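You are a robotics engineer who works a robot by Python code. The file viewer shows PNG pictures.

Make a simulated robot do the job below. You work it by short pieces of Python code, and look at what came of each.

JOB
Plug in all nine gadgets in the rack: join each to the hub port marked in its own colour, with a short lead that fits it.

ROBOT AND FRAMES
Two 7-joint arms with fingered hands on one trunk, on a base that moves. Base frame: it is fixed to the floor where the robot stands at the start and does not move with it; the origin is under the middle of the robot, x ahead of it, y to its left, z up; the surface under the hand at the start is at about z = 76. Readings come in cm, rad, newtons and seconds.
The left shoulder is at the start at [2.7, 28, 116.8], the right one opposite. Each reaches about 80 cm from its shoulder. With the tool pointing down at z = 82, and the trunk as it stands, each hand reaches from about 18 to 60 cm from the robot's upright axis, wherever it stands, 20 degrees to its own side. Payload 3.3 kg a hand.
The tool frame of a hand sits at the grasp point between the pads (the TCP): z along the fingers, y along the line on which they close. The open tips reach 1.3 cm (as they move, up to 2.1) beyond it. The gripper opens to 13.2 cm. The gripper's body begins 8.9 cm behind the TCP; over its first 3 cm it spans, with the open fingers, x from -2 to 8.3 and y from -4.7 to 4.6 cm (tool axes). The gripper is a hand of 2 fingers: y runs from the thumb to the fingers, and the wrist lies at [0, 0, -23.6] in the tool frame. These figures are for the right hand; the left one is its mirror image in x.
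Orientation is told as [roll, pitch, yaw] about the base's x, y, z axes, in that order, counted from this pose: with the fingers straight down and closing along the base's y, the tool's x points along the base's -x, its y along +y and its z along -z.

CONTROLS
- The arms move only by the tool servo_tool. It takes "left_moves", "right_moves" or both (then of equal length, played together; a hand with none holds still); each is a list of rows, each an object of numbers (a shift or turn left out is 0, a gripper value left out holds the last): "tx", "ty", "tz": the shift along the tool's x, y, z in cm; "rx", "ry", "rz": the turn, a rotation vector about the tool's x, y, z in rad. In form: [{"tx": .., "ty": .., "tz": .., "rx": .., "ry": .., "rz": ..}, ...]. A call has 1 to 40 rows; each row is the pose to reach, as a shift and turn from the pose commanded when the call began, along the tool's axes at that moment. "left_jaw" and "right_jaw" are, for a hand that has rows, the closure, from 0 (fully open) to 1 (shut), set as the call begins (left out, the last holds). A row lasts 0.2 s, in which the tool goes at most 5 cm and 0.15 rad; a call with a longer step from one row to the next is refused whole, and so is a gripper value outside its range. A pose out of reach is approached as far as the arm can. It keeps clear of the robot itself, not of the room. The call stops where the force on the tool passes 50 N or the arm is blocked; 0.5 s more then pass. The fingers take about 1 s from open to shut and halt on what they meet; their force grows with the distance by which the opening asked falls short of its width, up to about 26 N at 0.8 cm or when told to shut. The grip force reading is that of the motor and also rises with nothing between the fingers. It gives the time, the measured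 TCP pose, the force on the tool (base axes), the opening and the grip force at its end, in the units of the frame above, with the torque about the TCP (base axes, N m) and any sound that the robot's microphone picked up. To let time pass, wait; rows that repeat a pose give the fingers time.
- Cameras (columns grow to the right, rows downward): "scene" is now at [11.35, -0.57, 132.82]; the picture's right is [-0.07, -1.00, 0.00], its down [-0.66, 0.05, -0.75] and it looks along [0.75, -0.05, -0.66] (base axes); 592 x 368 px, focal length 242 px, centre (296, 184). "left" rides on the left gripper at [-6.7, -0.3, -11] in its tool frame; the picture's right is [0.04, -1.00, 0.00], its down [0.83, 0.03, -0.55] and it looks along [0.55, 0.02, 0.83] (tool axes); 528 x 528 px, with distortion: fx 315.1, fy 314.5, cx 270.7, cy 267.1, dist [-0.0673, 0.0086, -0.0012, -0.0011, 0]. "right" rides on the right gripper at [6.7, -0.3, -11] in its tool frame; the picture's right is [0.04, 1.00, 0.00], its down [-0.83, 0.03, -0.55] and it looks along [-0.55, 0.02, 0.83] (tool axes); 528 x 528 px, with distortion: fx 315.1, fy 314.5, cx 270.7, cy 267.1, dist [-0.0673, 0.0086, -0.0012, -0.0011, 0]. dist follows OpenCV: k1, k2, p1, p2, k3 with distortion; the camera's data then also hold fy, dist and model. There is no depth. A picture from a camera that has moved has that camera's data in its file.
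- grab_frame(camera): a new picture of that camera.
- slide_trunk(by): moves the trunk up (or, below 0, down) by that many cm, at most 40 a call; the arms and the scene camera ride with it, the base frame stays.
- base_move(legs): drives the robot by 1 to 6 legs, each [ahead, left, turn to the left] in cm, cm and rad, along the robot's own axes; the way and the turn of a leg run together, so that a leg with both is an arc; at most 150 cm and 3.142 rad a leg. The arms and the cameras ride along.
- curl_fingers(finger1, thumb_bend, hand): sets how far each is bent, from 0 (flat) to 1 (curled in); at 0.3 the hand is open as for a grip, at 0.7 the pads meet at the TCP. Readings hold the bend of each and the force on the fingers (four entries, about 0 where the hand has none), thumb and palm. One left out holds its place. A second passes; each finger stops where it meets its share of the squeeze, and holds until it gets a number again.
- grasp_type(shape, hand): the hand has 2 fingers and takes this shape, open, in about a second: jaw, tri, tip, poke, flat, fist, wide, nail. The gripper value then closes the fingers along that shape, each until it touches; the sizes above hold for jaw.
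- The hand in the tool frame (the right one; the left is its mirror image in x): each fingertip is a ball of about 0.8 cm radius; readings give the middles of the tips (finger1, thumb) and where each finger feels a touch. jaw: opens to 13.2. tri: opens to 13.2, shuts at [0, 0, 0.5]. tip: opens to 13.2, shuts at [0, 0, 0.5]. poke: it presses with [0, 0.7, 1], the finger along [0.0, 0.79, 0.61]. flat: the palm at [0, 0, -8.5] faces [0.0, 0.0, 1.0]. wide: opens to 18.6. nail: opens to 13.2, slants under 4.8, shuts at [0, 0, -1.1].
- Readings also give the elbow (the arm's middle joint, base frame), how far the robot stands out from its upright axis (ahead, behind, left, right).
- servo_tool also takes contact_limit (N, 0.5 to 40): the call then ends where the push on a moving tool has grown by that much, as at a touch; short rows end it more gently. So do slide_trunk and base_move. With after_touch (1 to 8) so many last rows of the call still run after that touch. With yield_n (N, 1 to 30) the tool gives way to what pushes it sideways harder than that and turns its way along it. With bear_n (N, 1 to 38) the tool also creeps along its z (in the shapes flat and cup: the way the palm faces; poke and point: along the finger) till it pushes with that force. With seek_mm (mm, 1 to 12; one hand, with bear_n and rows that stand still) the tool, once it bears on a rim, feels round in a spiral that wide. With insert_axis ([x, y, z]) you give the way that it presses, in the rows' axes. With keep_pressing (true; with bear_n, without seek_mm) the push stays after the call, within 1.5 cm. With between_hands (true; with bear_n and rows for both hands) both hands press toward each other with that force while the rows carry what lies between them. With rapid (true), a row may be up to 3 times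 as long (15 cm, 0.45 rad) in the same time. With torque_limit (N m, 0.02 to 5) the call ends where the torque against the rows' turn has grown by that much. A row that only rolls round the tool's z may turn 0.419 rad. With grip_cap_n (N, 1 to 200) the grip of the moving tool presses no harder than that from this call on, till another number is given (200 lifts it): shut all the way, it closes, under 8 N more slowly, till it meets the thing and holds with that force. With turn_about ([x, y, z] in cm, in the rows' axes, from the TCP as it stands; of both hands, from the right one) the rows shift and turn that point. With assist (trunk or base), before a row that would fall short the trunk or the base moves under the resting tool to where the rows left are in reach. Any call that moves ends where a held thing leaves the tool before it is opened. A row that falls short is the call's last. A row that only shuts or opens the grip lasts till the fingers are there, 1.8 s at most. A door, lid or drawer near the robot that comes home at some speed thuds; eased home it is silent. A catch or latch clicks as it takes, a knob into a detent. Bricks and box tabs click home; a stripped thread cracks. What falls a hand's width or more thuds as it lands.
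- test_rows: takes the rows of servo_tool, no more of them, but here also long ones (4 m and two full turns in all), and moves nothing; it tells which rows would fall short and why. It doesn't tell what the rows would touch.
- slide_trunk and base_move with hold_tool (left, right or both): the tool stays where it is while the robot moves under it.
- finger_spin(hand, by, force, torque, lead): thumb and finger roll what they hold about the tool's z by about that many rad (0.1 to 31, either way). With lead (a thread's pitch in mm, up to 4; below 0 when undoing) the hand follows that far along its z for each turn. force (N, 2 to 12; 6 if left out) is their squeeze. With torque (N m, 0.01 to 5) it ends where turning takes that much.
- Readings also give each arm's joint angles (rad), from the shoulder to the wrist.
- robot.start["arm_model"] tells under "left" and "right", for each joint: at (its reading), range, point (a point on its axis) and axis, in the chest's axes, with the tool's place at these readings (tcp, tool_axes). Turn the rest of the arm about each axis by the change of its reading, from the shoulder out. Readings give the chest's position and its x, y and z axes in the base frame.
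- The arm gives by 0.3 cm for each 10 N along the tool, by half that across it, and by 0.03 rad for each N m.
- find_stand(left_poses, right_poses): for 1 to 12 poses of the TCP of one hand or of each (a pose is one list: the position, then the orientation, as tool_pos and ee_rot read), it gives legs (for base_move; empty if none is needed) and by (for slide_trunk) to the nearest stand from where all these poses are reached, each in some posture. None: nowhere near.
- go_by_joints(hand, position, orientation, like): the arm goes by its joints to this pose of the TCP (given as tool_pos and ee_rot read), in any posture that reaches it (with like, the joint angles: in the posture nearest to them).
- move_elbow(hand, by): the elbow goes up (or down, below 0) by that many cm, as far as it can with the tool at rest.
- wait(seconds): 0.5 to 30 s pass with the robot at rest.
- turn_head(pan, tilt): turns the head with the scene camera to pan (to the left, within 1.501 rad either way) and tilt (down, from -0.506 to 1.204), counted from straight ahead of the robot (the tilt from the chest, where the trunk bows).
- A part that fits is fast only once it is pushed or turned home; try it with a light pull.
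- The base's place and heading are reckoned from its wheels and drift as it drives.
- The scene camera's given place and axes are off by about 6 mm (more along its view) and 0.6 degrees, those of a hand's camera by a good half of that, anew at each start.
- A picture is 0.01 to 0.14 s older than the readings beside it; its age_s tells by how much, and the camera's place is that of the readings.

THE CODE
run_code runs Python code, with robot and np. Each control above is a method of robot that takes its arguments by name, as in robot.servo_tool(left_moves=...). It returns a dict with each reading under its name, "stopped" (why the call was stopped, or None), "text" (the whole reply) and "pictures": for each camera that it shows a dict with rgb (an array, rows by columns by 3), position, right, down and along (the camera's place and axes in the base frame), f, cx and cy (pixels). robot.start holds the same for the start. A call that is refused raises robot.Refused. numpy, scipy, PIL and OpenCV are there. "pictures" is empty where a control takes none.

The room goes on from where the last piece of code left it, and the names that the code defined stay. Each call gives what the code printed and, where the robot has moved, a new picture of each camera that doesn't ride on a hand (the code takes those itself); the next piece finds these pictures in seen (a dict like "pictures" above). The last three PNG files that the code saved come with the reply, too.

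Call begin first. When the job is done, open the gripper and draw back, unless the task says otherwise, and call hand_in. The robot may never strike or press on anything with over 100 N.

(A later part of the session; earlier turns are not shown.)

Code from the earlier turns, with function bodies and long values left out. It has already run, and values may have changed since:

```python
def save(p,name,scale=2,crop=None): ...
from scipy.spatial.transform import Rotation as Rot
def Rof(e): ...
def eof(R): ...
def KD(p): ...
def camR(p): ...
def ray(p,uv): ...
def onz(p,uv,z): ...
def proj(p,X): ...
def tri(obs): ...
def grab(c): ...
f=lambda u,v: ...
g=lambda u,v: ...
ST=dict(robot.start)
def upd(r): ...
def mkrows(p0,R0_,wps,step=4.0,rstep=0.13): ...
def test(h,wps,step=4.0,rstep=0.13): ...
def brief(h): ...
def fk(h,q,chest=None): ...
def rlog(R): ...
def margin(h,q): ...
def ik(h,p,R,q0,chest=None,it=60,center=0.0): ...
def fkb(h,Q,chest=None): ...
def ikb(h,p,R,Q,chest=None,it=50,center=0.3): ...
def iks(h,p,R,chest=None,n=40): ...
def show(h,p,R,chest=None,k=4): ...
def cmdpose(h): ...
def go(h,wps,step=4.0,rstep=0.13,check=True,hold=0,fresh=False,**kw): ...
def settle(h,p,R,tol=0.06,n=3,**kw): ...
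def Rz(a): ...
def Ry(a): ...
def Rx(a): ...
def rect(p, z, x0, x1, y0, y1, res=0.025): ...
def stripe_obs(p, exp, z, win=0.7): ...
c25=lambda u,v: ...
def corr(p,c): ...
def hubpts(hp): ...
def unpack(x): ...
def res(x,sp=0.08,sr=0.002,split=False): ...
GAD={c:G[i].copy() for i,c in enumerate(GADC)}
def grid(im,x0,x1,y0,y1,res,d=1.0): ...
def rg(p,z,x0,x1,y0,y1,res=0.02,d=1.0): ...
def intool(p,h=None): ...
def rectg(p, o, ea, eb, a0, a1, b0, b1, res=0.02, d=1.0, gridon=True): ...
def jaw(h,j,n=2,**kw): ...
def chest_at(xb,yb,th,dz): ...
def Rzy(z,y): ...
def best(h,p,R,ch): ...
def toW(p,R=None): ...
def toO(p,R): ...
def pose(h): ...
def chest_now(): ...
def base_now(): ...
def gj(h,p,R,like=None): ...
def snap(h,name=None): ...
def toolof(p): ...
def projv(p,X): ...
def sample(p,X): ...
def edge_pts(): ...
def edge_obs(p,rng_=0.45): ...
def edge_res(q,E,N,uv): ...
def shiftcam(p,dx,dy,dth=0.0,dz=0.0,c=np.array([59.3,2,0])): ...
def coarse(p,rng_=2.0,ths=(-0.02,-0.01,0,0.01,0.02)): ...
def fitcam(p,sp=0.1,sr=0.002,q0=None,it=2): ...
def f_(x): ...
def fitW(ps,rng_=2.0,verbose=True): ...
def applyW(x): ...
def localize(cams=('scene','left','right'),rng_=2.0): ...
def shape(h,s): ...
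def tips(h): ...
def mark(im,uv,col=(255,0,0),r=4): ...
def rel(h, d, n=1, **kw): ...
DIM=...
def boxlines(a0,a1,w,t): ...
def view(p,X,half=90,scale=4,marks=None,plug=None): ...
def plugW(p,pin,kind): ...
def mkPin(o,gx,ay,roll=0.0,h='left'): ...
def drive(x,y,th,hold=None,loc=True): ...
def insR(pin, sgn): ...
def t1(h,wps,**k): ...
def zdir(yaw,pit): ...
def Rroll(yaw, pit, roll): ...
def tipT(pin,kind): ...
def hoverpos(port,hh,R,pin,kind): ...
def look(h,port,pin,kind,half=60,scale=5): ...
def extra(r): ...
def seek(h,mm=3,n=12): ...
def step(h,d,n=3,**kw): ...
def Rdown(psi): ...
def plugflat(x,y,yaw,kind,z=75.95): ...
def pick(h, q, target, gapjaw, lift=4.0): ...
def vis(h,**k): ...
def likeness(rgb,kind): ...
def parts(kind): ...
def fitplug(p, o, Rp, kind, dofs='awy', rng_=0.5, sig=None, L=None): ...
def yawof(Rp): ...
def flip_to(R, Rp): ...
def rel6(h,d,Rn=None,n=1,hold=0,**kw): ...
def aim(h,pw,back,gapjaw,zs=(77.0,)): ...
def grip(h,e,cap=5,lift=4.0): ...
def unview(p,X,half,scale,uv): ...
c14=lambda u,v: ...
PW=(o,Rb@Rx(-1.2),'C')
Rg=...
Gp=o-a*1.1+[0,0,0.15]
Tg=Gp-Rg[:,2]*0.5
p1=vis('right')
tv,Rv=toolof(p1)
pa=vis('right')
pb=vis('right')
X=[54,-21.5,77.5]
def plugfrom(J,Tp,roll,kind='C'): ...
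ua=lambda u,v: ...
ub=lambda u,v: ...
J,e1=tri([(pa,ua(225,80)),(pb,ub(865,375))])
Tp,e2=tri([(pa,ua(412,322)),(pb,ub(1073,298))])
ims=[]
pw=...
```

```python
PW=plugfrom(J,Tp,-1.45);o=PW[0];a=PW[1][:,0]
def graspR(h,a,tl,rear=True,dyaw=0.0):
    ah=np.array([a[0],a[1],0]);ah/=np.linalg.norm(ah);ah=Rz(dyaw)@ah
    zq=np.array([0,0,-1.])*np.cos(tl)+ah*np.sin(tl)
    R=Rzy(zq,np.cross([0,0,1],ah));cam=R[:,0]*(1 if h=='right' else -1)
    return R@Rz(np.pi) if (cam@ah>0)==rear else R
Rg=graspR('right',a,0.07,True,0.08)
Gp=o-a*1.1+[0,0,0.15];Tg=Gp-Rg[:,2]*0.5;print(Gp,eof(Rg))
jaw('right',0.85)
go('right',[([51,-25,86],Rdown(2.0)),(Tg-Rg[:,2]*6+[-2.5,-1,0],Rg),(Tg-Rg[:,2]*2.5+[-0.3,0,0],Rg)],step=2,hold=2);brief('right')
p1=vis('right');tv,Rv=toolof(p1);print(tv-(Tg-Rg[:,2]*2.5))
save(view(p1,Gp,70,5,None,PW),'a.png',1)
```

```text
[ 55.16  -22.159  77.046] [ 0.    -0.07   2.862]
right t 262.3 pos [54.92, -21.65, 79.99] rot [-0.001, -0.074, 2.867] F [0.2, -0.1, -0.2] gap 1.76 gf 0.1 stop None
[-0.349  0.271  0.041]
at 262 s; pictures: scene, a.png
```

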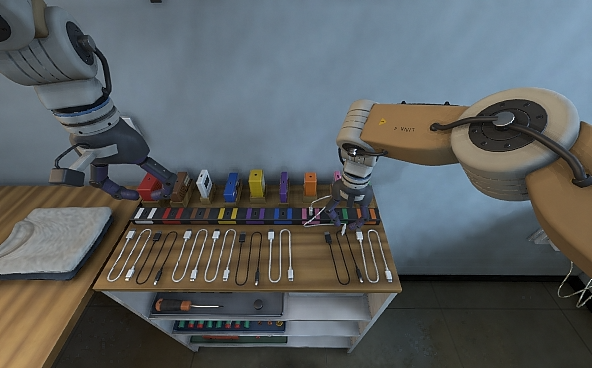

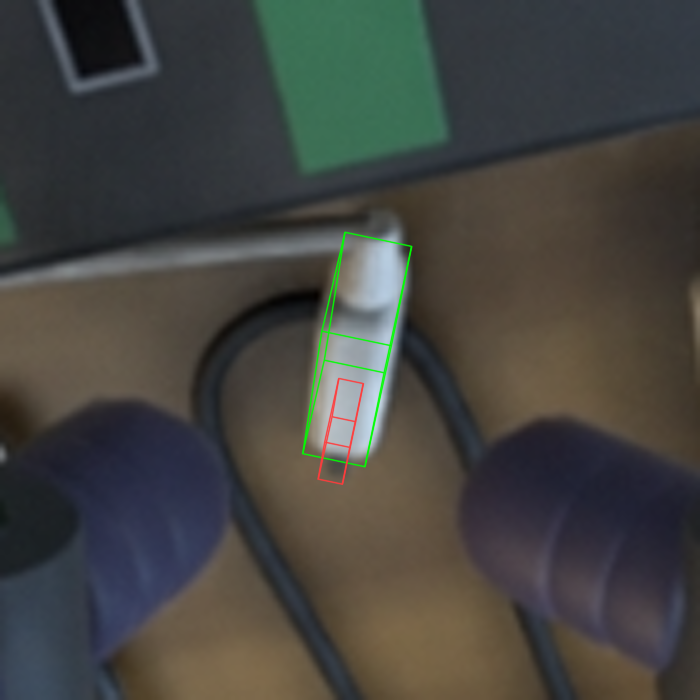

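```python
rel('right',Tg-tv,n=4,hold=2,contact_limit=3);brief('right')
p1=vis('right');tv,Rv=toolof(p1);print(tv-Tg)
ims=[view(p1,Gp,70,5,None,PW)]
if not ST['stopped'] and np.linalg.norm(tv-Tg)<0.3:
    r=jaw('right',1.0,n=5,grip_cap_n=6);brief('right');print(tips('right'),r.get('right_touch'),r['right_finger forces'])
    p2=vis('right');ims.append(view(p2,Gp,70,5,None,PW))
save(np.hstack(ims),'a.png',1)
```

```text
right t 264.6 pos [55.23, -21.98, 77.48] rot [-0.003, -0.072, 2.866] F [1.2, 0.4, 0.4] gap 1.87 gf 0.0 stop None
[ 0.058 -0.107 -0.002]
right t 267.1 pos [55.2, -21.99, 77.47] rot [-0.001, -0.072, 2.867] F [-0.9, -0.4, 1.4] gap 0.77 gf 5.8 stop None
[[-0.04  1.27  0.56]
 [ 0.01 -1.19  0.37]] [[0.09, 0.76, 0.63], [0.0, -0.58, 0.38]] [7.1, 0.1, 0.0, 0.1, 6.1, 0.0]
at 267 s; pictures: scene, a.png
```

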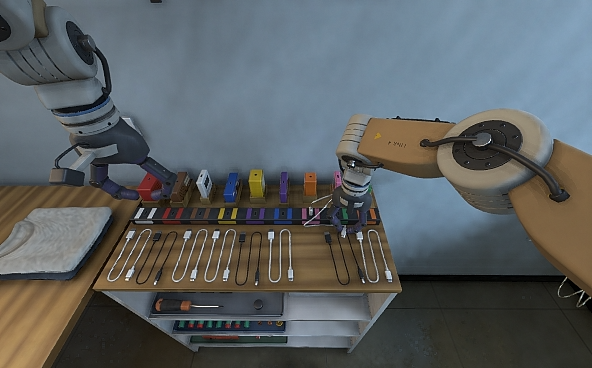

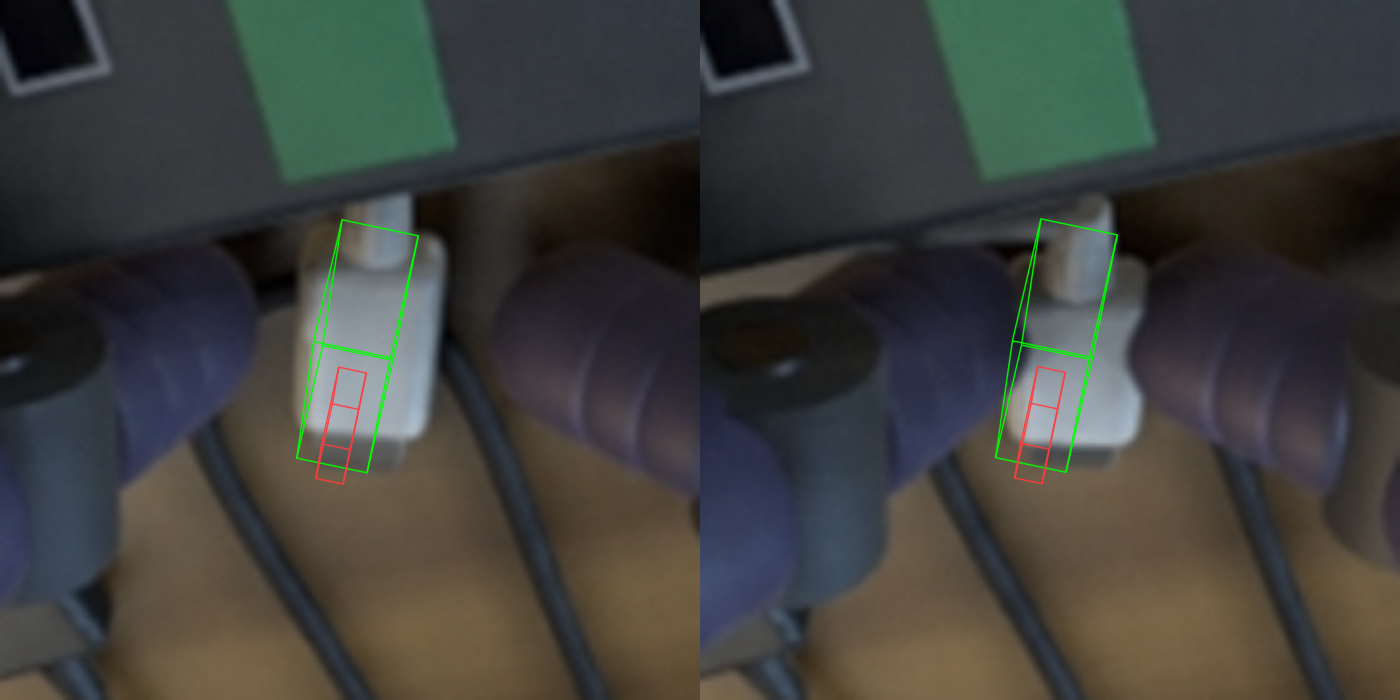

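```python
r=jaw('right',1.0,n=2,grip_cap_n=8)
r=rel('right',[-1.2,0,3.5],n=5,hold=1);print(r['right_finger_gap'],r.get('right_touch'),r['right_finger forces'],extra(r))
p1=snap('right')
go('right',[([51,-21,86],Rg),([50,-19,89],Rdown(2.0))],step=1.5,rstep=0.1,hold=1,fresh=True);print(ST['right_finger_gap'],ST.get('right_touch'))
p2=snap('right')
save(np.hstack([view(p1,toolof(p1)[0],70,5),view(p2,toolof(p2)[0],70,5)]),'a.png',1);save(view(snap('scene'),[54,-17,83],60,7),'b.png',1)
```

```text
0.74 [[0.0, 0.65, 0.56], [0.03, -0.65, 0.32]] [8.0, 0.0, 0.0, 0.1, 7.8, 0.1] []
0.74 [[0.05, 0.61, 0.5], [-0.02, -0.65, 0.42]]
at 273 s; pictures: scene, a.png, b.png
```

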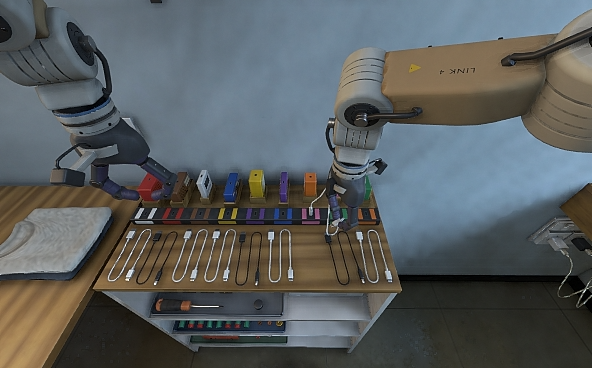

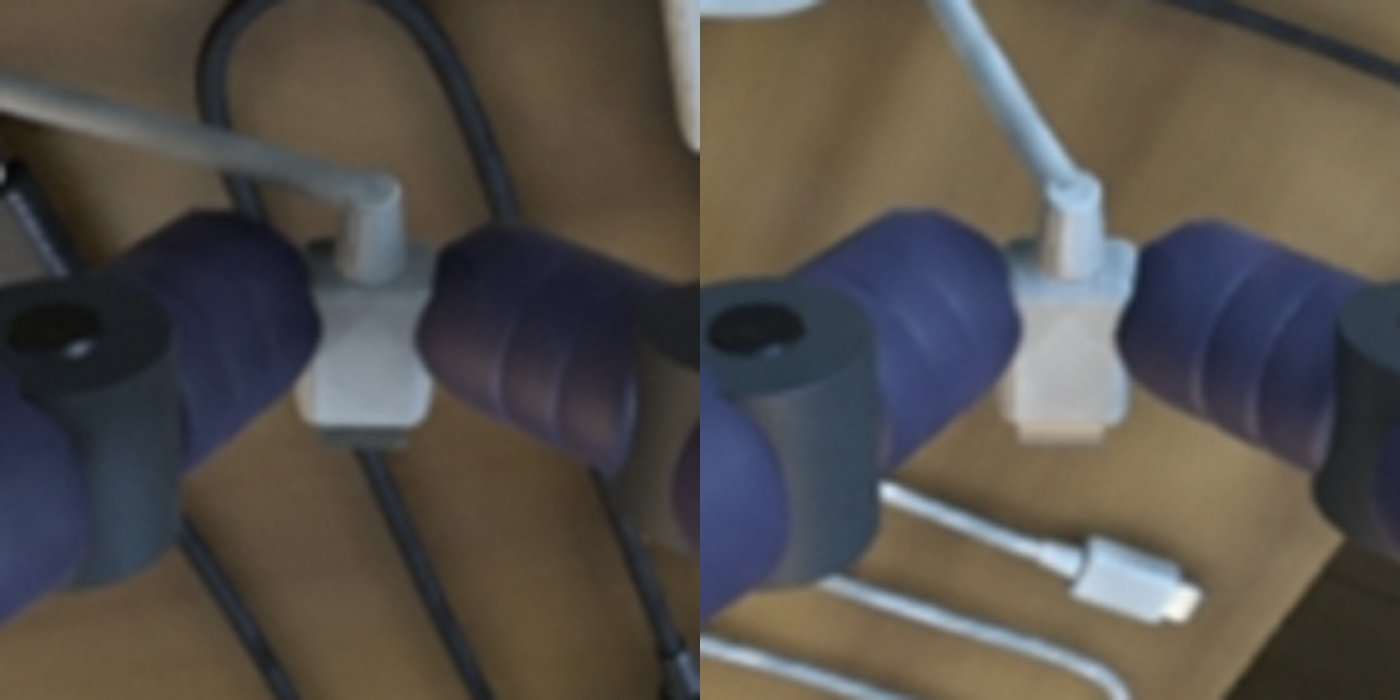

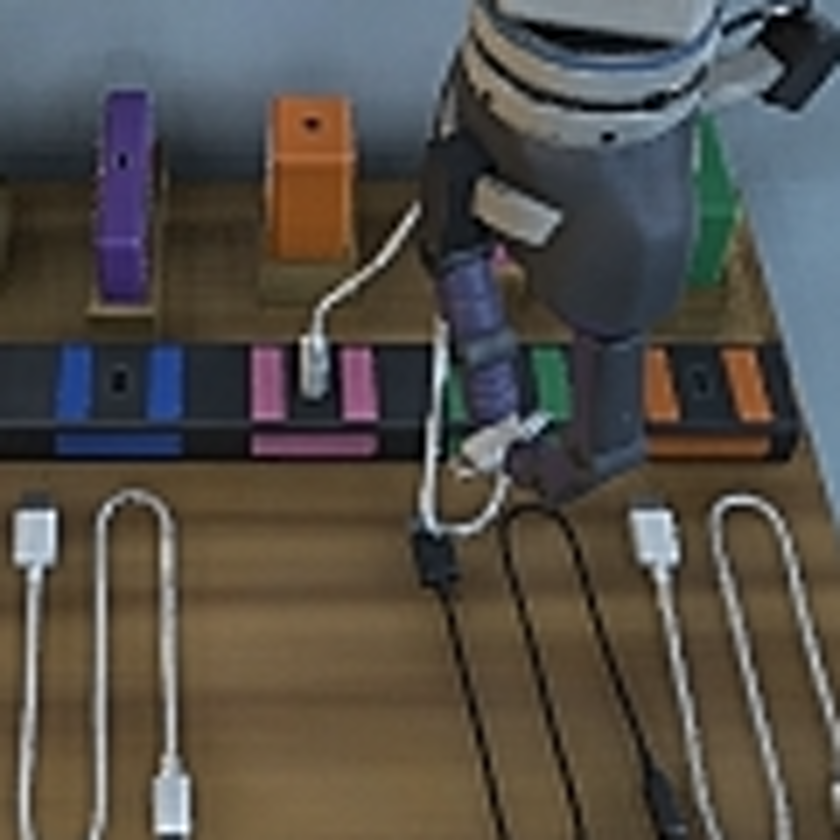

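```python
go('right',([50,-19,89],Rdown(-0.4)),rstep=0.12,hold=1)
shape('left','tip');jaw('left',0.8)
PinP=(np.array([-1.05,0,0.85]),np.array([[-1,0,0],[0,1,0],[0,0,-1.]])@Ry(0.35))
pr=snap('right');pw=plugW(pr,PinP,'C');print(pw)
def Qfor(h,pw,gam,opt):
    # opt 1: tool y = +t ; opt 2: tool y = -t ; plug tip leans to the camera side
    a=pw[1][:,0];y=pw[1][:,2]*(1 if opt==1 else -1);s=-1 if h=='left' else 1
    e=np.cross(y,a)  # tool x when gam=0
    z=np.cos(gam)*a-s*np.sin(gam)*e
    return Rzy(z,y)
RQ=Qfor('left',pw,0.6,2);print(RQ)
Gp=pw[0]-pw[1][:,0]*1.25
Pre=Gp-RQ[:,2]*16+[0,0,5]
o_=iks('left',Pre,RQ);print(o_[:3])
print(t1('left',[(Pre,RQ),(Gp-RQ[:,2]*6,RQ),(Gp,RQ)]))
```

```text
(array([ 50.874, -19.473,  88.264]), array([[ 0.864,  0.39 ,  0.317],
       [-0.367,  0.921, -0.131],
       [-0.344, -0.003,  0.939]]), 'C')
[[-0.81  -0.317  0.493]
 [-0.552  0.131 -0.823]
 [ 0.196 -0.939 -0.282]]
[(np.float64(0.06516960552882844), array([ 1.01 ,  0.962, -1.488,  2.448, -0.043, -0.515, -1.817]), array([ 25.234,  40.113, 106.613])), (np.float64(0.06471173995813917), array([ 0.648,  0.885, -0.988,  2.449, -0.361, -0.513, -1.802]), array([ 22.339,  38.866, 101.363]))]
left hand would fall short: row 8, 9, 10, 11, 12, 13, 14, 15, 16, 17, 18, 19, 20, 21, 22, 23, 24 (row 8: joint 3, 4 at its end (1 is at the shoulder); short by 0.4 cm and 0.052 rad; another posture of
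at 281 s; pictures: scene
```

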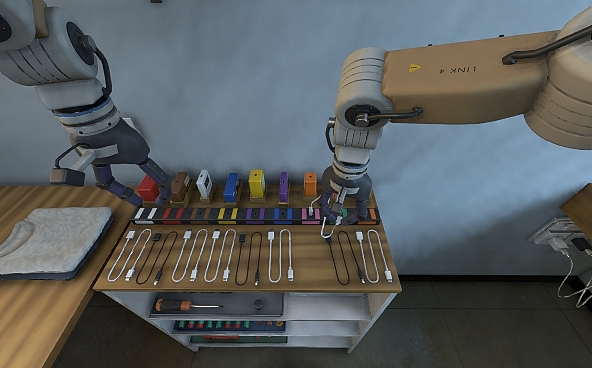

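```python
def likeQ(h,p,R,ez=None):
    o=iks(h,p,R,n=60)
    sc=[m-(0.01*abs(e[2]-ez) if ez else 0) for m,q,e in o];return o[int(np.argmax(sc))]
Pre=Gp-RQ[:,2]*15+[4,0,3]
lk=likeQ('left',Pre,RQ,105);print(lk)
gj('left',Pre,RQ,like=lk[1]);brief('left')
go('left',[(Gp-RQ[:,2]*8,RQ),(Gp-RQ[:,2]*4.5,RQ)],step=2.5,hold=2);brief('left')
pl=snap('left');pr=snap('right');pw=plugW(pr,PinP,'C')
save(np.hstack([view(pl,Gp,70,5,None,pw),view(pr,Gp,70,5,None,pw)]),'a.png',1)
```

```text
(np.float64(0.2732775934748819), array([ 0.859,  0.857, -1.262,  2.24 , -0.187, -0.393, -1.839]), array([ 25.484,  38.078, 103.347]))
left t 284.5 pos [46.2, -6.3, 96.0] rot [-1.28, 0.196, 0.603] F [0.1, -0.6, -0.4] gap 2.56 gf 0.0 stop None
left t 286.2 pos [47.47, -14.88, 89.83] rot [-1.28, 0.196, 0.603] F [0.0, 0.0, 0.1] gap 2.56 gf 0.0 stop None
at 286 s; pictures: scene, a.png
```

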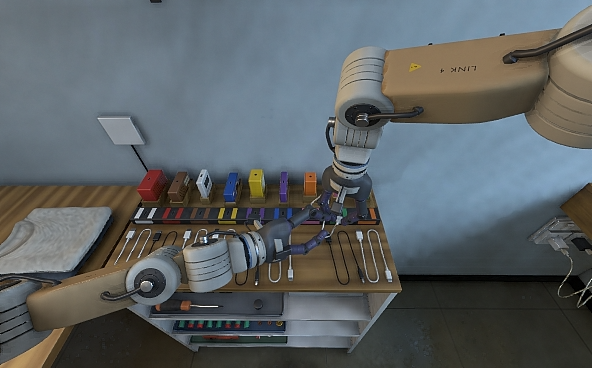

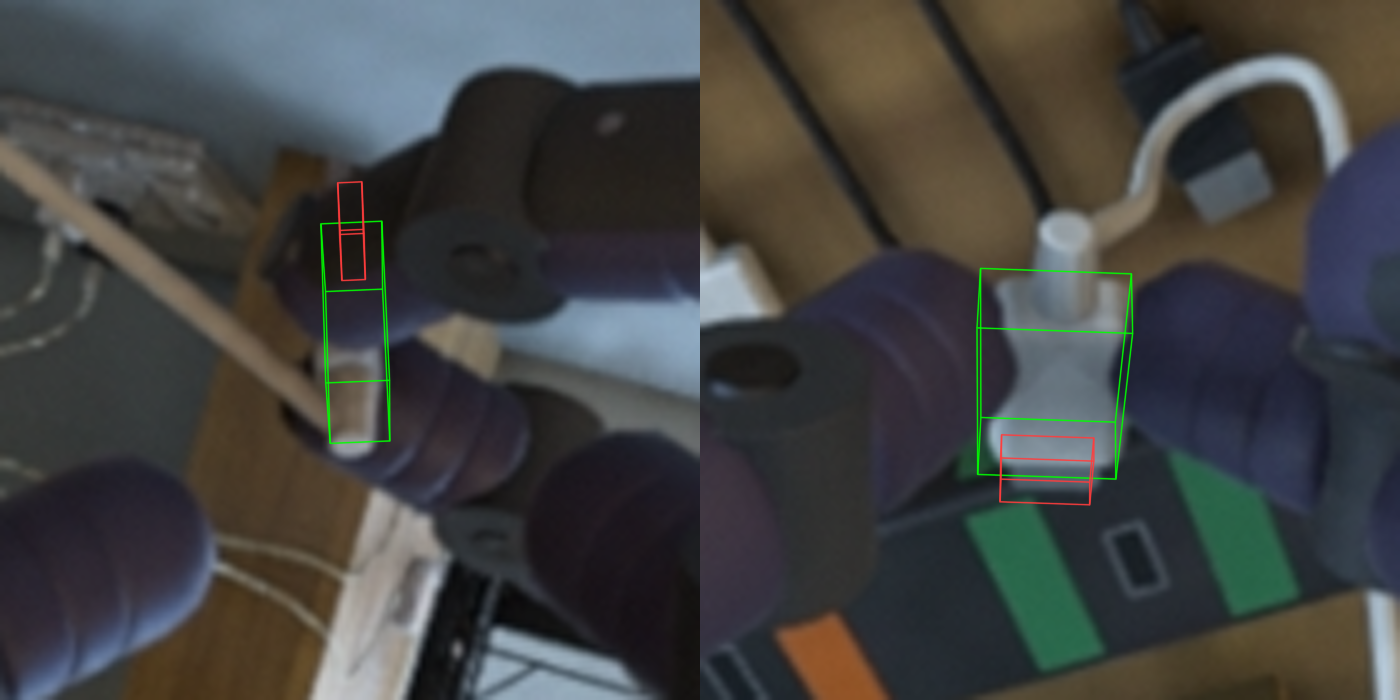

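```python
go('left',[(Gp-RQ[:,2]*10,RQ),(Pre+[0,3,0],RQ)],hold=1)
PinP=(np.array([-1.0,0.05,0.88]),np.array([[-1,0,0],[0,1,0],[0,0,-1.]])@Ry(0.42))
def Pfor(pin,pos,yaw,pitch=0.0):
    Rp=Rz(yaw)@Ry(pitch);R=Rp@pin[1].T;return np.array(pos,float)-R@pin[0],R
w=[Pfor(PinP,[49,-25,88],-1.4,0.1)]
print(t1('right',w));go('right',w,rstep=0.1,hold=2,fresh=True);print(ST['right_joint angles'],ST['right_finger_gap'])
pr=snap('right');pw=plugW(pr,PinP,'C')
RQ=Qfor('left',pw,0.6,1);Gp=pw[0]-pw[1][:,0]*1.25
Pre=Gp-RQ[:,2]*16+[4,0,4]
lk=likeQ('left',Pre,RQ,105);print(lk)
gj('left',Pre,RQ,like=lk[1]);brief('left')
go('left',[(Gp-RQ[:,2]*8,RQ),(Gp-RQ[:,2]*4.5,RQ)],step=2.5,hold=2);brief('left')
pl=snap('left');pr=snap('right');pw=plugW(pr,PinP,'C')
save(np.hstack([view(pl,Gp,70,5,None,pw),view(pr,Gp,70,5,None,pw)]),'a.png',1)
```

```text
every row is in reach
[1.965, -0.187, -2.176, 1.363, -1.318, 0.403, 2.845] 0.74
(np.float64(0.30572560428548723), array([ 0.689,  0.506, -1.843,  2.208,  0.945, -0.497,  0.248]), array([25.095, 29.572, 95.409]))
left t 293.0 pos [41.39, -11.76, 93.36] rot [1.487, 0.049, -2.373] F [0.0, 0.1, -1.2] gap 2.56 gf 0.0 stop None
left t 294.8 pos [45.74, -20.01, 88.67] rot [1.495, 0.056, -2.37] F [-0.3, -0.1, 0.3] gap 2.56 gf 0.1 stop None
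at 295 s; pictures: scene, a.png
```

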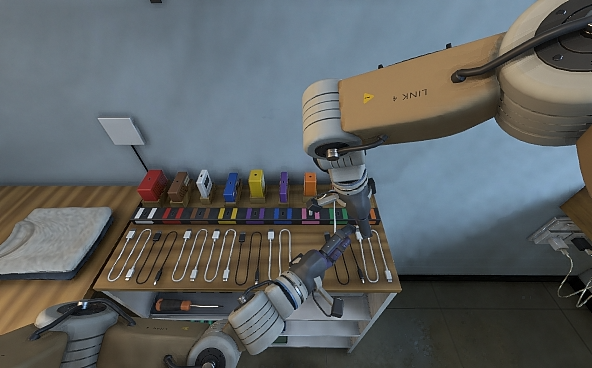

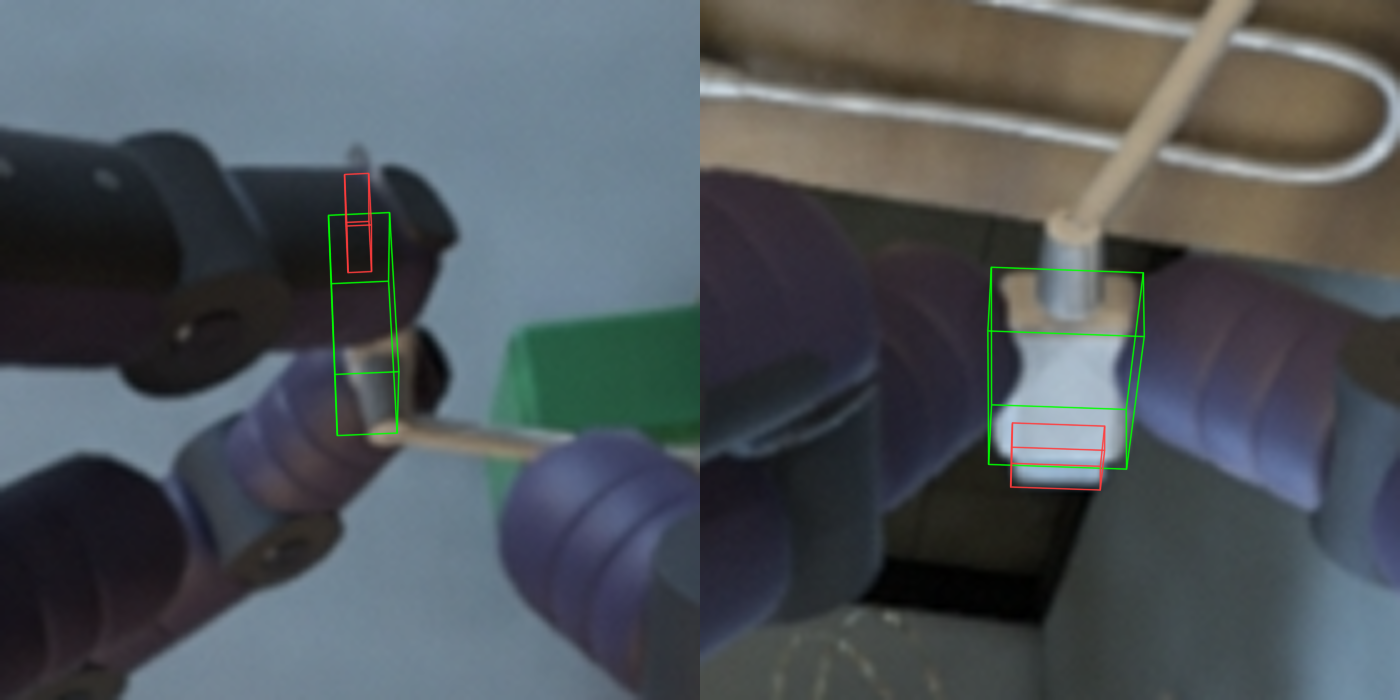

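```python
ul=lambda u,v:unview(pl,Gp,70,5,(u,v));ur=lambda u,v:unview(pr,Gp,70,5,(u-700,v))
J,e1=tri([(pl,ul(385,432)),(pr,ur(1072,228))]);Tp,e2=tri([(pl,ul(357,158)),(pr,ur(1057,478))])
print(pw[1].T@(J-pw[0]),e1,pw[1].T@(Tp-pw[0]),e2,np.linalg.norm(J-Tp))
a=(Tp-J)/np.linalg.norm(Tp-J);Gm=(Tp+J)/2+a*(3.41/2-0.68-1.2);print(pw[1].T@(Gm-pw[0]))
tl_,Rl=toolof(pl)
rel('left',Gm-(tl_+Rl@np.array([0,-0.05,0.5]))-Rl[:,2]*1.5,n=3,hold=1,contact_limit=3)
p1=snap('left');tl_,Rl=toolof(p1)
rel('left',Gm-(tl_+Rl@np.array([0,-0.05,0.5])),n=3,hold=2,contact_limit=3);brief('left')
pl=snap('left');pr=snap('right');tl_,Rl=toolof(pl);print(Rl.T@(Gm-tl_))
gl=tl_+Rl@np.array([0,-0.05,0.5])
save(np.hstack([view(pl,Gp,70,5,[(gl,(255,255,0)),(J,(0,255,255)),(Tp,(0,255,255))]),view(pr,Gp,70,5,[(gl,(255,255,0)),(J,(0,255,255)),(Tp,(0,255,255))])]),'a.png',1)
```

```text
[-2.384 -0.016 -0.249] [array([1.5, 1.4]), array([-1. ,  2.6])] [ 1.113 -0.022 -0.119] [array([1.7, 1.3]), array([-1. ,  2.3])] 3.500083857910491
[-0.81  -0.018 -0.191]
left t 297.6 pos [48.28, -23.68, 87.68] rot [1.493, 0.056, -2.371] F [0.2, 1.3, -0.1] gap 2.59 gf 0.2 stop None
[0.25  0.038 0.458]
at 298 s; pictures: scene, a.png
```

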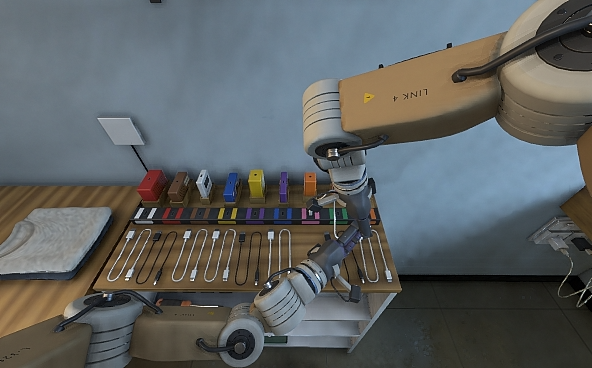

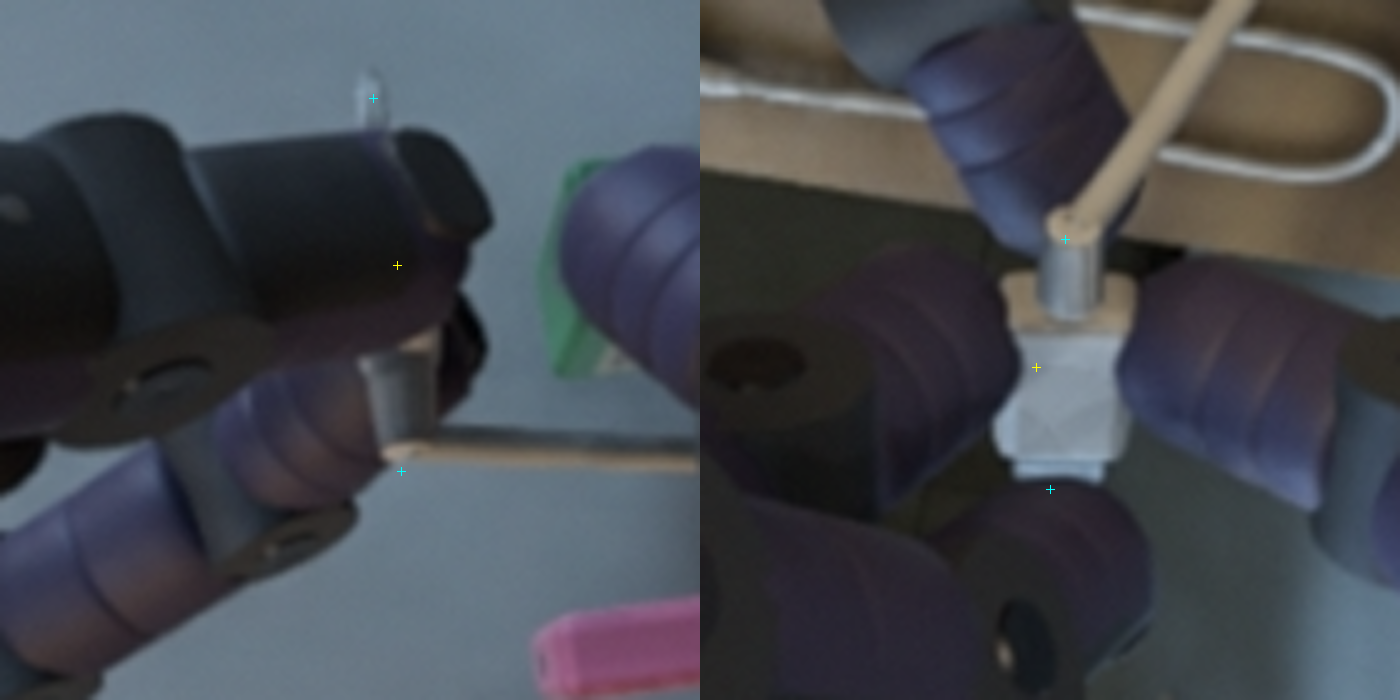

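```python
r=jaw('left',1.0,n=5,grip_cap_n=6);brief('left');brief('right')
for h in('left','right'):print(tips(h).tolist(),ST[h+'_finger forces'],r.get(h+'_touch'),ST[h+'_mean force'])
pl=snap('left');pr=snap('right')
save(np.hstack([view(pl,Gp,70,5),view(pr,Gp,70,5)]),'a.png',1)
```

```text
left t 299.9 pos [48.3, -23.69, 87.69] rot [1.491, 0.056, -2.371] F [0.3, -0.5, 0.2] gap 0.59 gf 2.8 stop None
right t 299.9 pos [48.53, -23.45, 88.4] rot [0.002, -0.322, -1.399] F [-1.0, 0.3, -0.5] gap 0.75 gf 7.5 stop None
[[-0.01, 1.23, 0.45], [0.05, -0.89, 0.49]] [0.9, 0.0, 0.0, 0.0, 2.3, 0.1] [[-0.68, 2.7, -1.67], [-0.05, -0.21, 0.41]] [0.38, 0.06, 0.25]
[[-0.04, 1.27, 0.56], [0.01, -1.19, 0.37]] [7.9, 0.0, 0.0, 0.0, 8.2, 0.0] [[0.06, 0.57, 0.39], [0.09, -0.6, 0.48]] [-0.41, 0.08, -0.22]
at 300 s; pictures: scene, a.png
```

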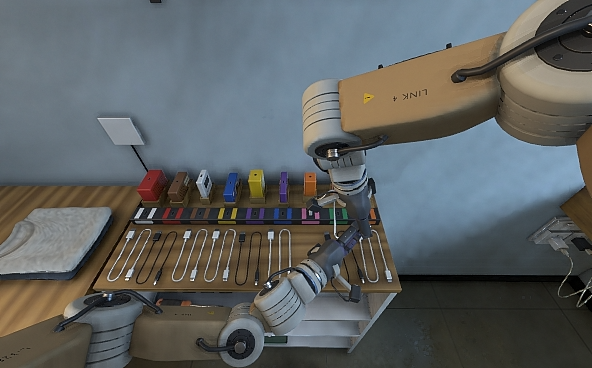

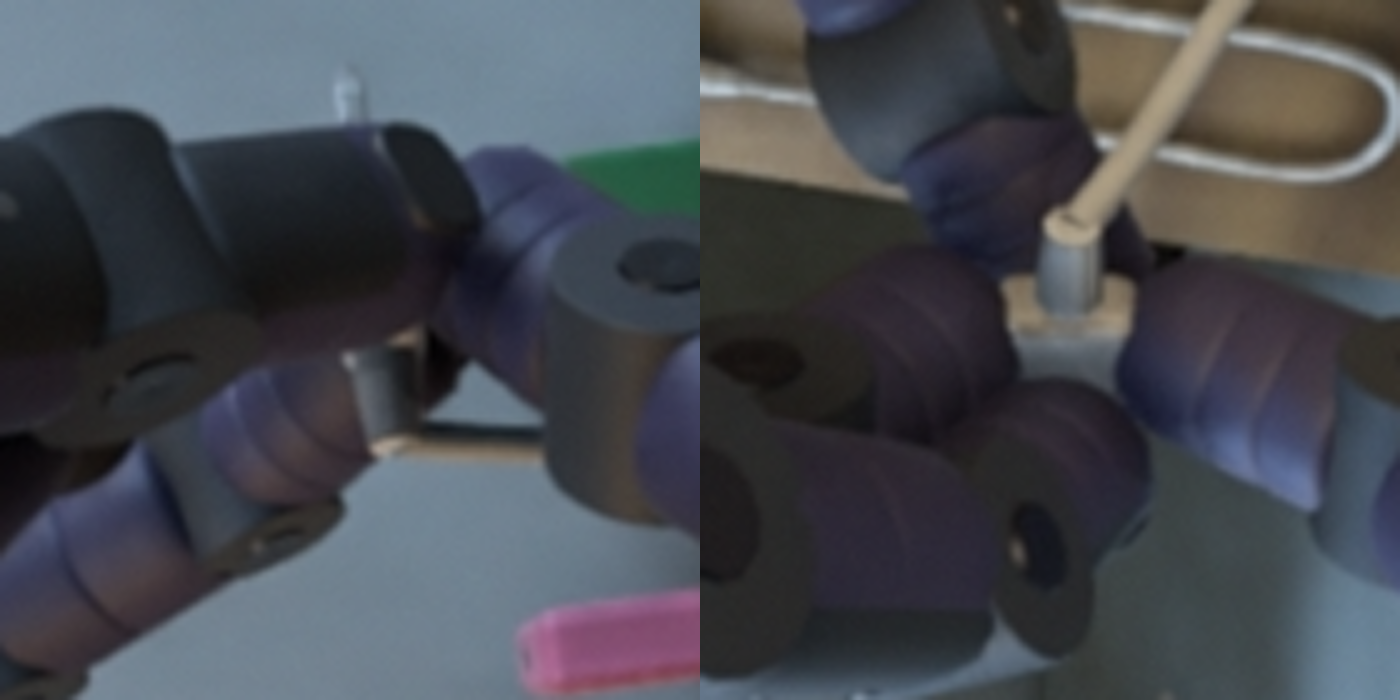

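```python
Rl=pose('left')[1]
rel('left',Rl@np.array([0.2,0.1,-0.05]),hold=2)
r=jaw('left',1.0,n=6,grip_cap_n=10);brief('left');brief('right')
for h in('left','right'):print(tips(h).tolist(),ST[h+'_finger forces'],r.get(h+'_touch'),ST[h+'_mean force'])
pl=snap('left');pr=snap('right')
save(np.hstack([view(pl,Gp,70,5),view(pr,Gp,70,5)]),'a.png',1)
```

```text
left t 302.3 pos [48.43, -23.54, 87.9] rot [1.491, 0.056, -2.371] F [-0.2, -2.7, -1.3] gap 0.52 gf 10.1 stop None
right t 302.3 pos [48.65, -23.37, 88.61] rot [0.002, -0.322, -1.399] F [1.0, 2.5, 0.8] gap 0.81 gf 7.8 stop None
[[-0.01, 0.97, 0.48], [0.06, -0.89, 0.38]] [5.9, 0.0, 0.1, 0.1, 9.0, 0.0] [[0.04, 0.53, 0.44], [0.04, -0.28, 0.35]] [-0.46, -2.55, -1.36]
[[-0.04, 1.27, 0.56], [0.01, -1.19, 0.37]] [9.5, 0.0, 0.1, 0.0, 8.3, 0.1] [[-0.04, 0.62, 0.48], [-0.02, -0.61, 0.37]] [0.48, 2.53, 1.71]
at 302 s; pictures: scene, a.png
```

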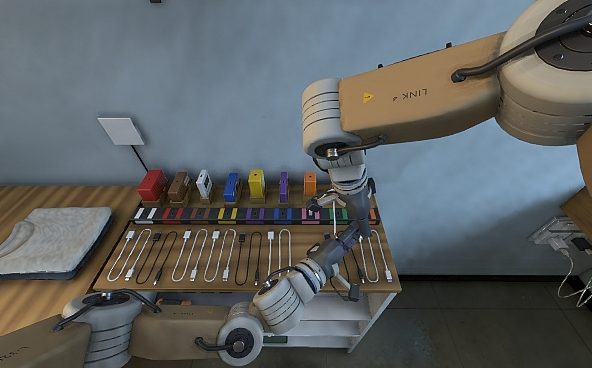

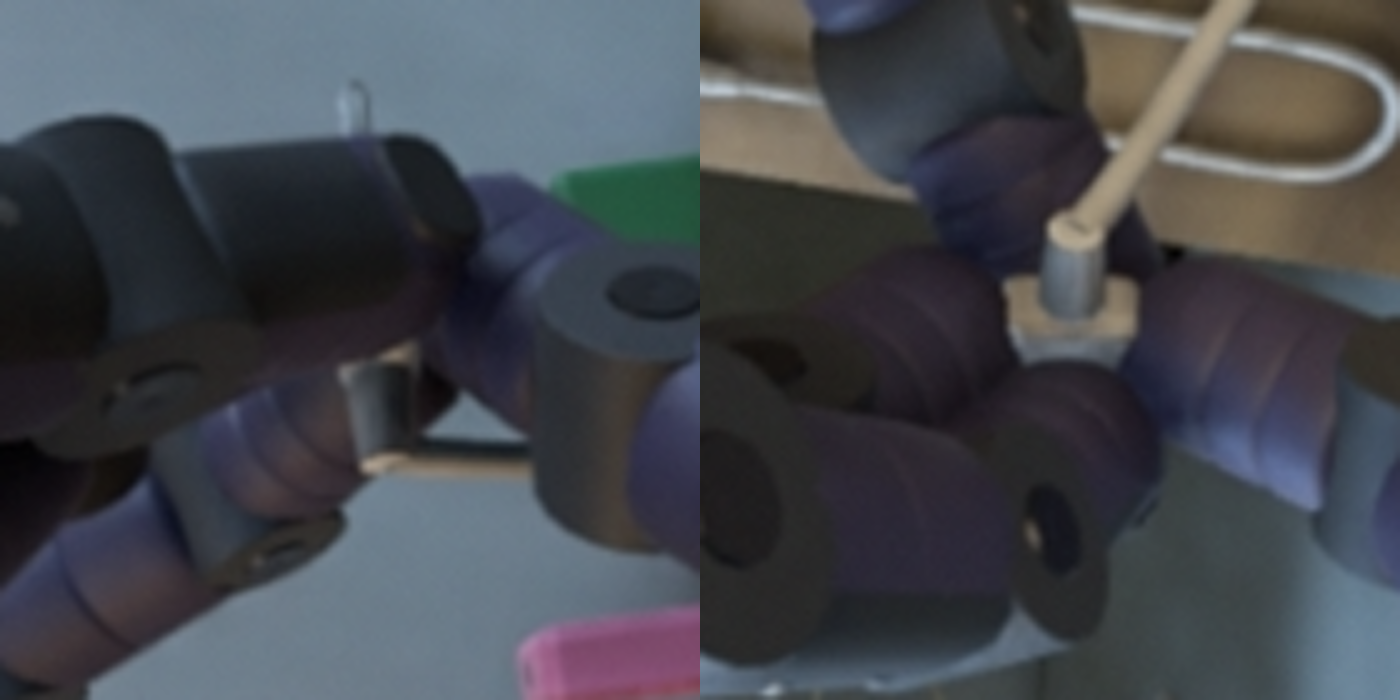

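```python
def release_and_view(P,Q,pw,front=False):
    jaw(P,0.75,n=4)
    r=jaw(Q,1.0,n=5,grip_cap_n=200);print(Q,'gap',r[Q+'_finger_gap'],tips(Q).tolist(),r.get(Q+'_touch'),r[Q+'_finger forces'],extra(r))
    av=pw[1][:,0];tv=pw[1][:,2];pP,RPm=pose(P)
    Rv=Rzy(-tv,RPm[:,1])
    cam=Rv[:,0]*(1 if P=='right' else -1)
    if cam@av<0: end=pw[0]+av*6.3+tv*2.0
    else: end=pw[0]+av*3.0+tv*0.5
    go(P,[(pP+av*3.5,RPm),(end,Rv)],step=2,hold=2,fresh=True)
    return snap(Q),snap(P)
pl,pr=release_and_view('right','left',pw)
tl_,Rl=toolof(pl)
PinQ=mkPin([-0.68,0.05,1.42],0.6,0.0)
pq=plugW(pl,PinQ,'C')
save(np.hstack([view(pl,pq[0],60,5,None,pq),view(pr,pq[0],60,5,None,pq)]),'a.png',1)
save(rectg(pr,tl_+Rl@np.array([0,0.2,0]),Rl[:,0],Rl[:,2],-3,3,-2,3.5,0.01,0.5),'b.png',1)
```

```text
left gap 0.54 [[0.12, 1.1, 0.52], [-0.08, -0.76, 0.35]] [[0.01, 0.48, 0.36], [0.1, -0.21, 0.34]] [10.1, 0.0, 0.0, 0.0, 10.1, 0.0] []
at 308 s; pictures: scene, a.png, b.png
```

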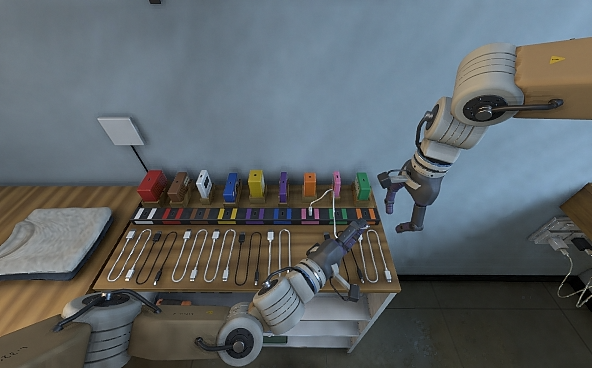

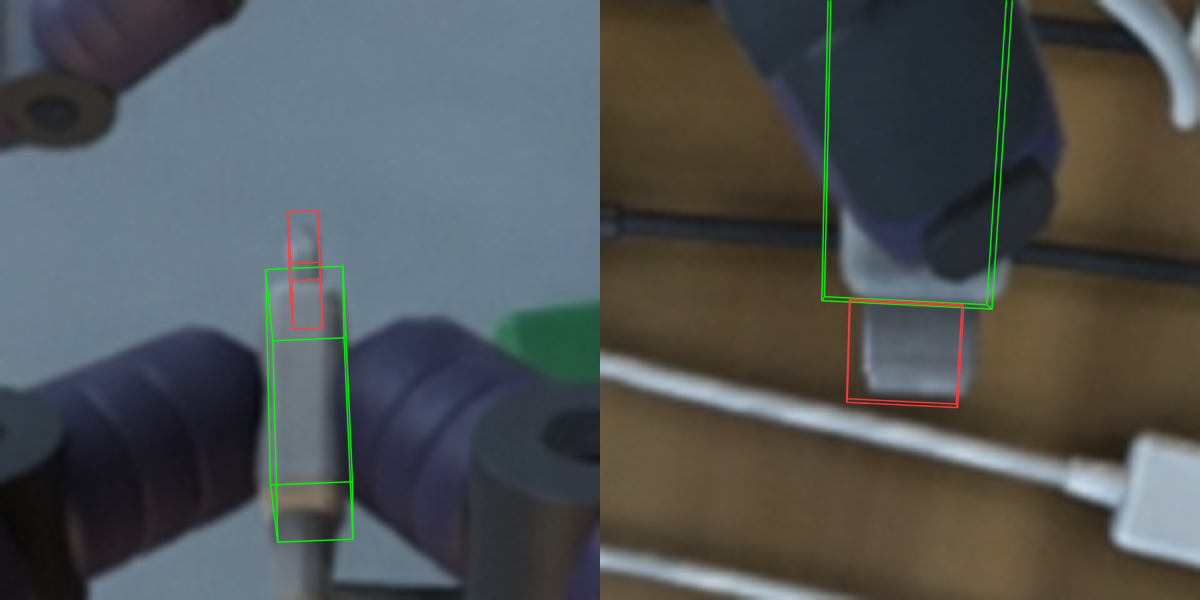

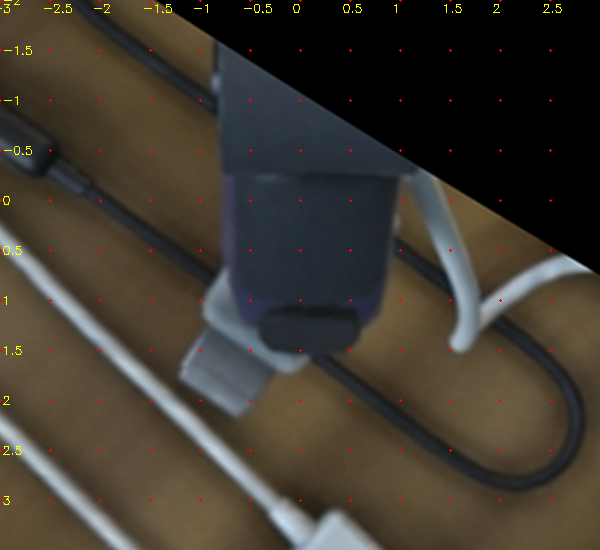

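```python
print(ST['left_gripper_force'],ST['left_finger forces'])
r=jaw('left',1.0,n=6,grip_cap_n=24);print(r['left_gripper_force'],r['left_finger_gap'],tips('left').tolist(),r.get('left_touch'),r['left_finger forces'],extra(r))
PinQ=mkPin([-0.54,0.07,1.40],0.6,-0.03)
pl=snap('left');pr=snap('right');pq=plugW(pl,PinQ,'C')
save(np.hstack([view(pl,pq[0],60,5,None,pq),view(pr,pq[0],60,5,None,pq)]),'a.png',1)
```

```text
11.5 [10.1, 0.0, 0.0, 0.0, 10.3, 0.0]
10.7 0.43 [[0.12, 1.1, 0.52], [-0.01, -0.78, 0.34]] [[-0.01, 0.54, 0.33], [-0.04, -0.25, 0.46]] [9.1, 0.0, 0.0, 0.0, 9.1, 0.1] []
at 310 s; pictures: scene, a.png
```

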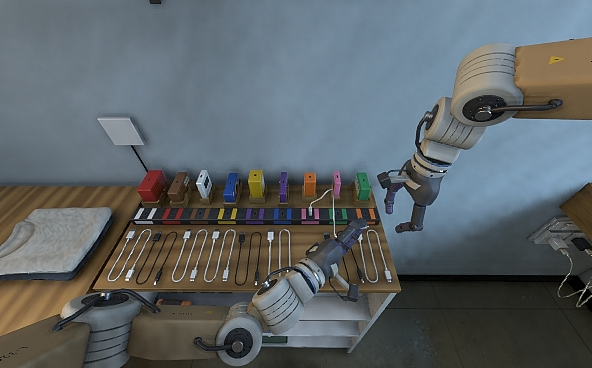

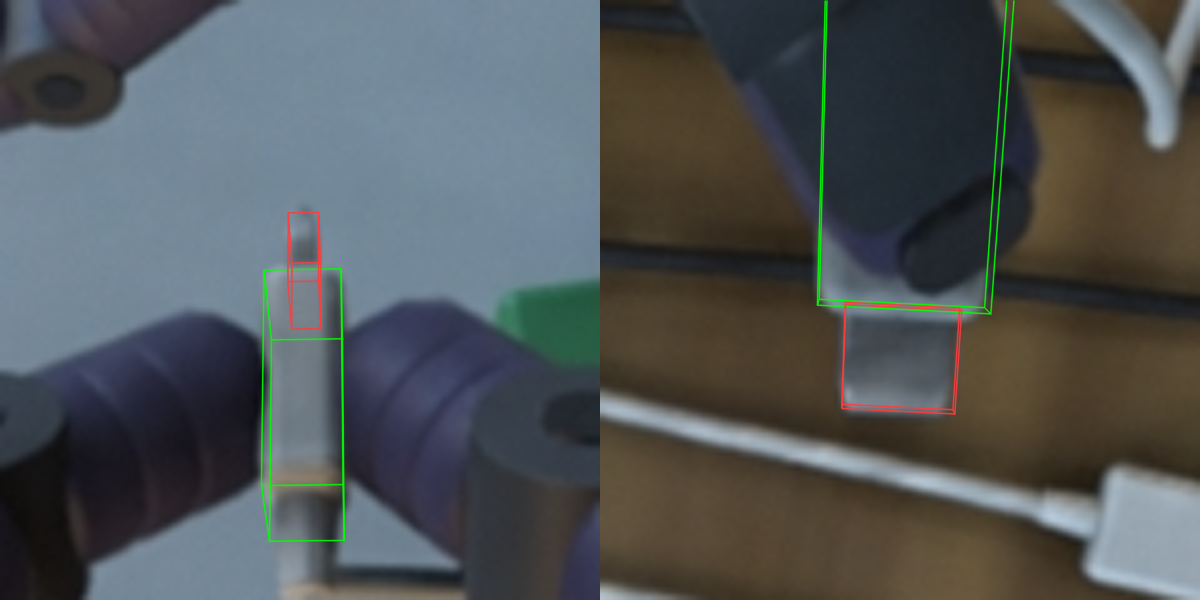

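```python
r=jaw('left',1.0,n=8,grip_cap_n=200);print(r['left_gripper_force'],r['left_finger_gap'],tips('left').tolist(),r.get('left_touch'),r['left_finger forces'],extra(r))
pl=snap('left');pr=snap('right');pq=plugW(pl,PinQ,'C')
save(np.hstack([view(pl,pq[0],60,5,None,pq),view(pr,pq[0],60,5,None,pq)]),'a.png',1)
```

```text
11.8 0.53 [[0.12, 1.1, 0.52], [0.0, -0.69, 0.38]] [[0.04, 0.55, 0.43], [0.02, -0.23, 0.36]] [10.2, 0.0, 0.0, 0.0, 10.3, 0.0] []
at 312 s; pictures: scene, a.png
```

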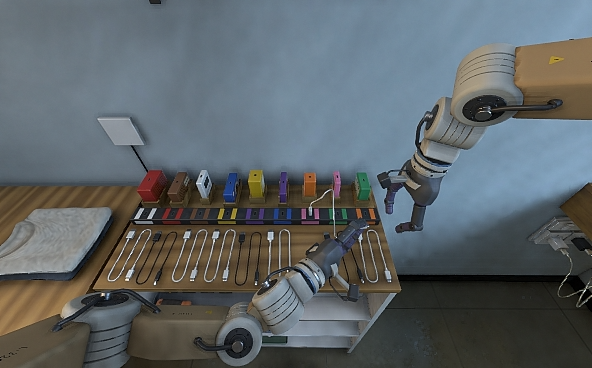

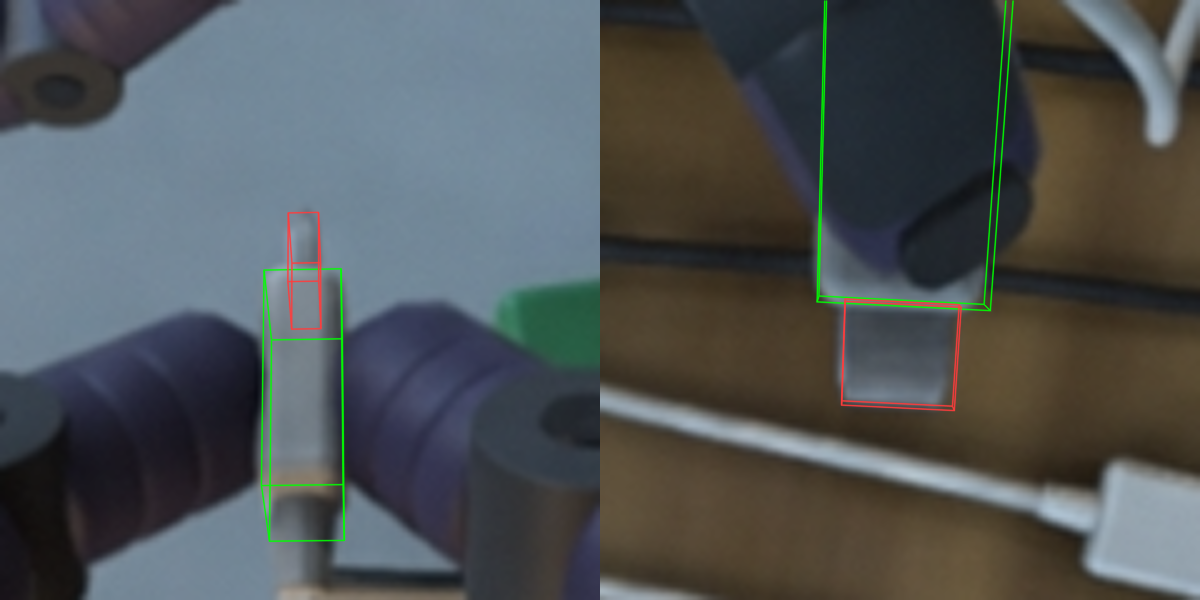

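```python
def park(h,via=None,psi=None):
    b=base_now();s=1 if h=='left' else -1
    P_=np.array([b[0],b[1],0])+Rz(b[2])@np.array([39,s*26,101.]);R=Rdown(b[2]+((np.pi if h=='left' else 0) if psi is None else psi))
    p0,Rr=pose(h);w=(via or [])+[(P_,R)]
    if 'every row' in t1(h,w): go(h,w,hold=1,fresh=True)
    else:
        if via: go(h,via,fresh=True)
        gj(h,P_,R,like=[2.4,0.3,-2.2,1.6,-1.2,0.75,1.1])
park('right')
drive(7,-31,0,hold='left');print(ST['left_joint angles'],ST['left_elbow'])
RI=insR(PinQ,-1);port=GAD['pink'];p0,Rq=pose('left')
end=[(hoverpos(port,4,RI,PinQ,'C'),RI),(hoverpos(port,-1,RI,PinQ,'C'),RI)]
for nm,w in [('direct',[([56,-23,92],Rq)]),('pitch',[([56,-23,92],Rot.from_rotvec(0.9*np.cross([0,0,1],Rq[:,2])).as_matrix()@Rq)]),('mid',[([58,-23,92],Rq@Rot.from_rotvec(0.5*rlog(Rq.T@RI)).as_matrix())])]:
    print(nm,t1('left',w+end))
```

```text
W corr [ 0.069 -0.462 -0.003] [('scene', 230), ('right', 31)]
base [  7.02  -31.076   0.001]
[0.717, 0.785, -1.737, 1.963, 0.682, -0.148, 0.663] [23.08, 16.5, 99.3]
direct every row is in reach
pitch every row is in reach
mid every row is in reach
at 319 s; pictures: scene
```

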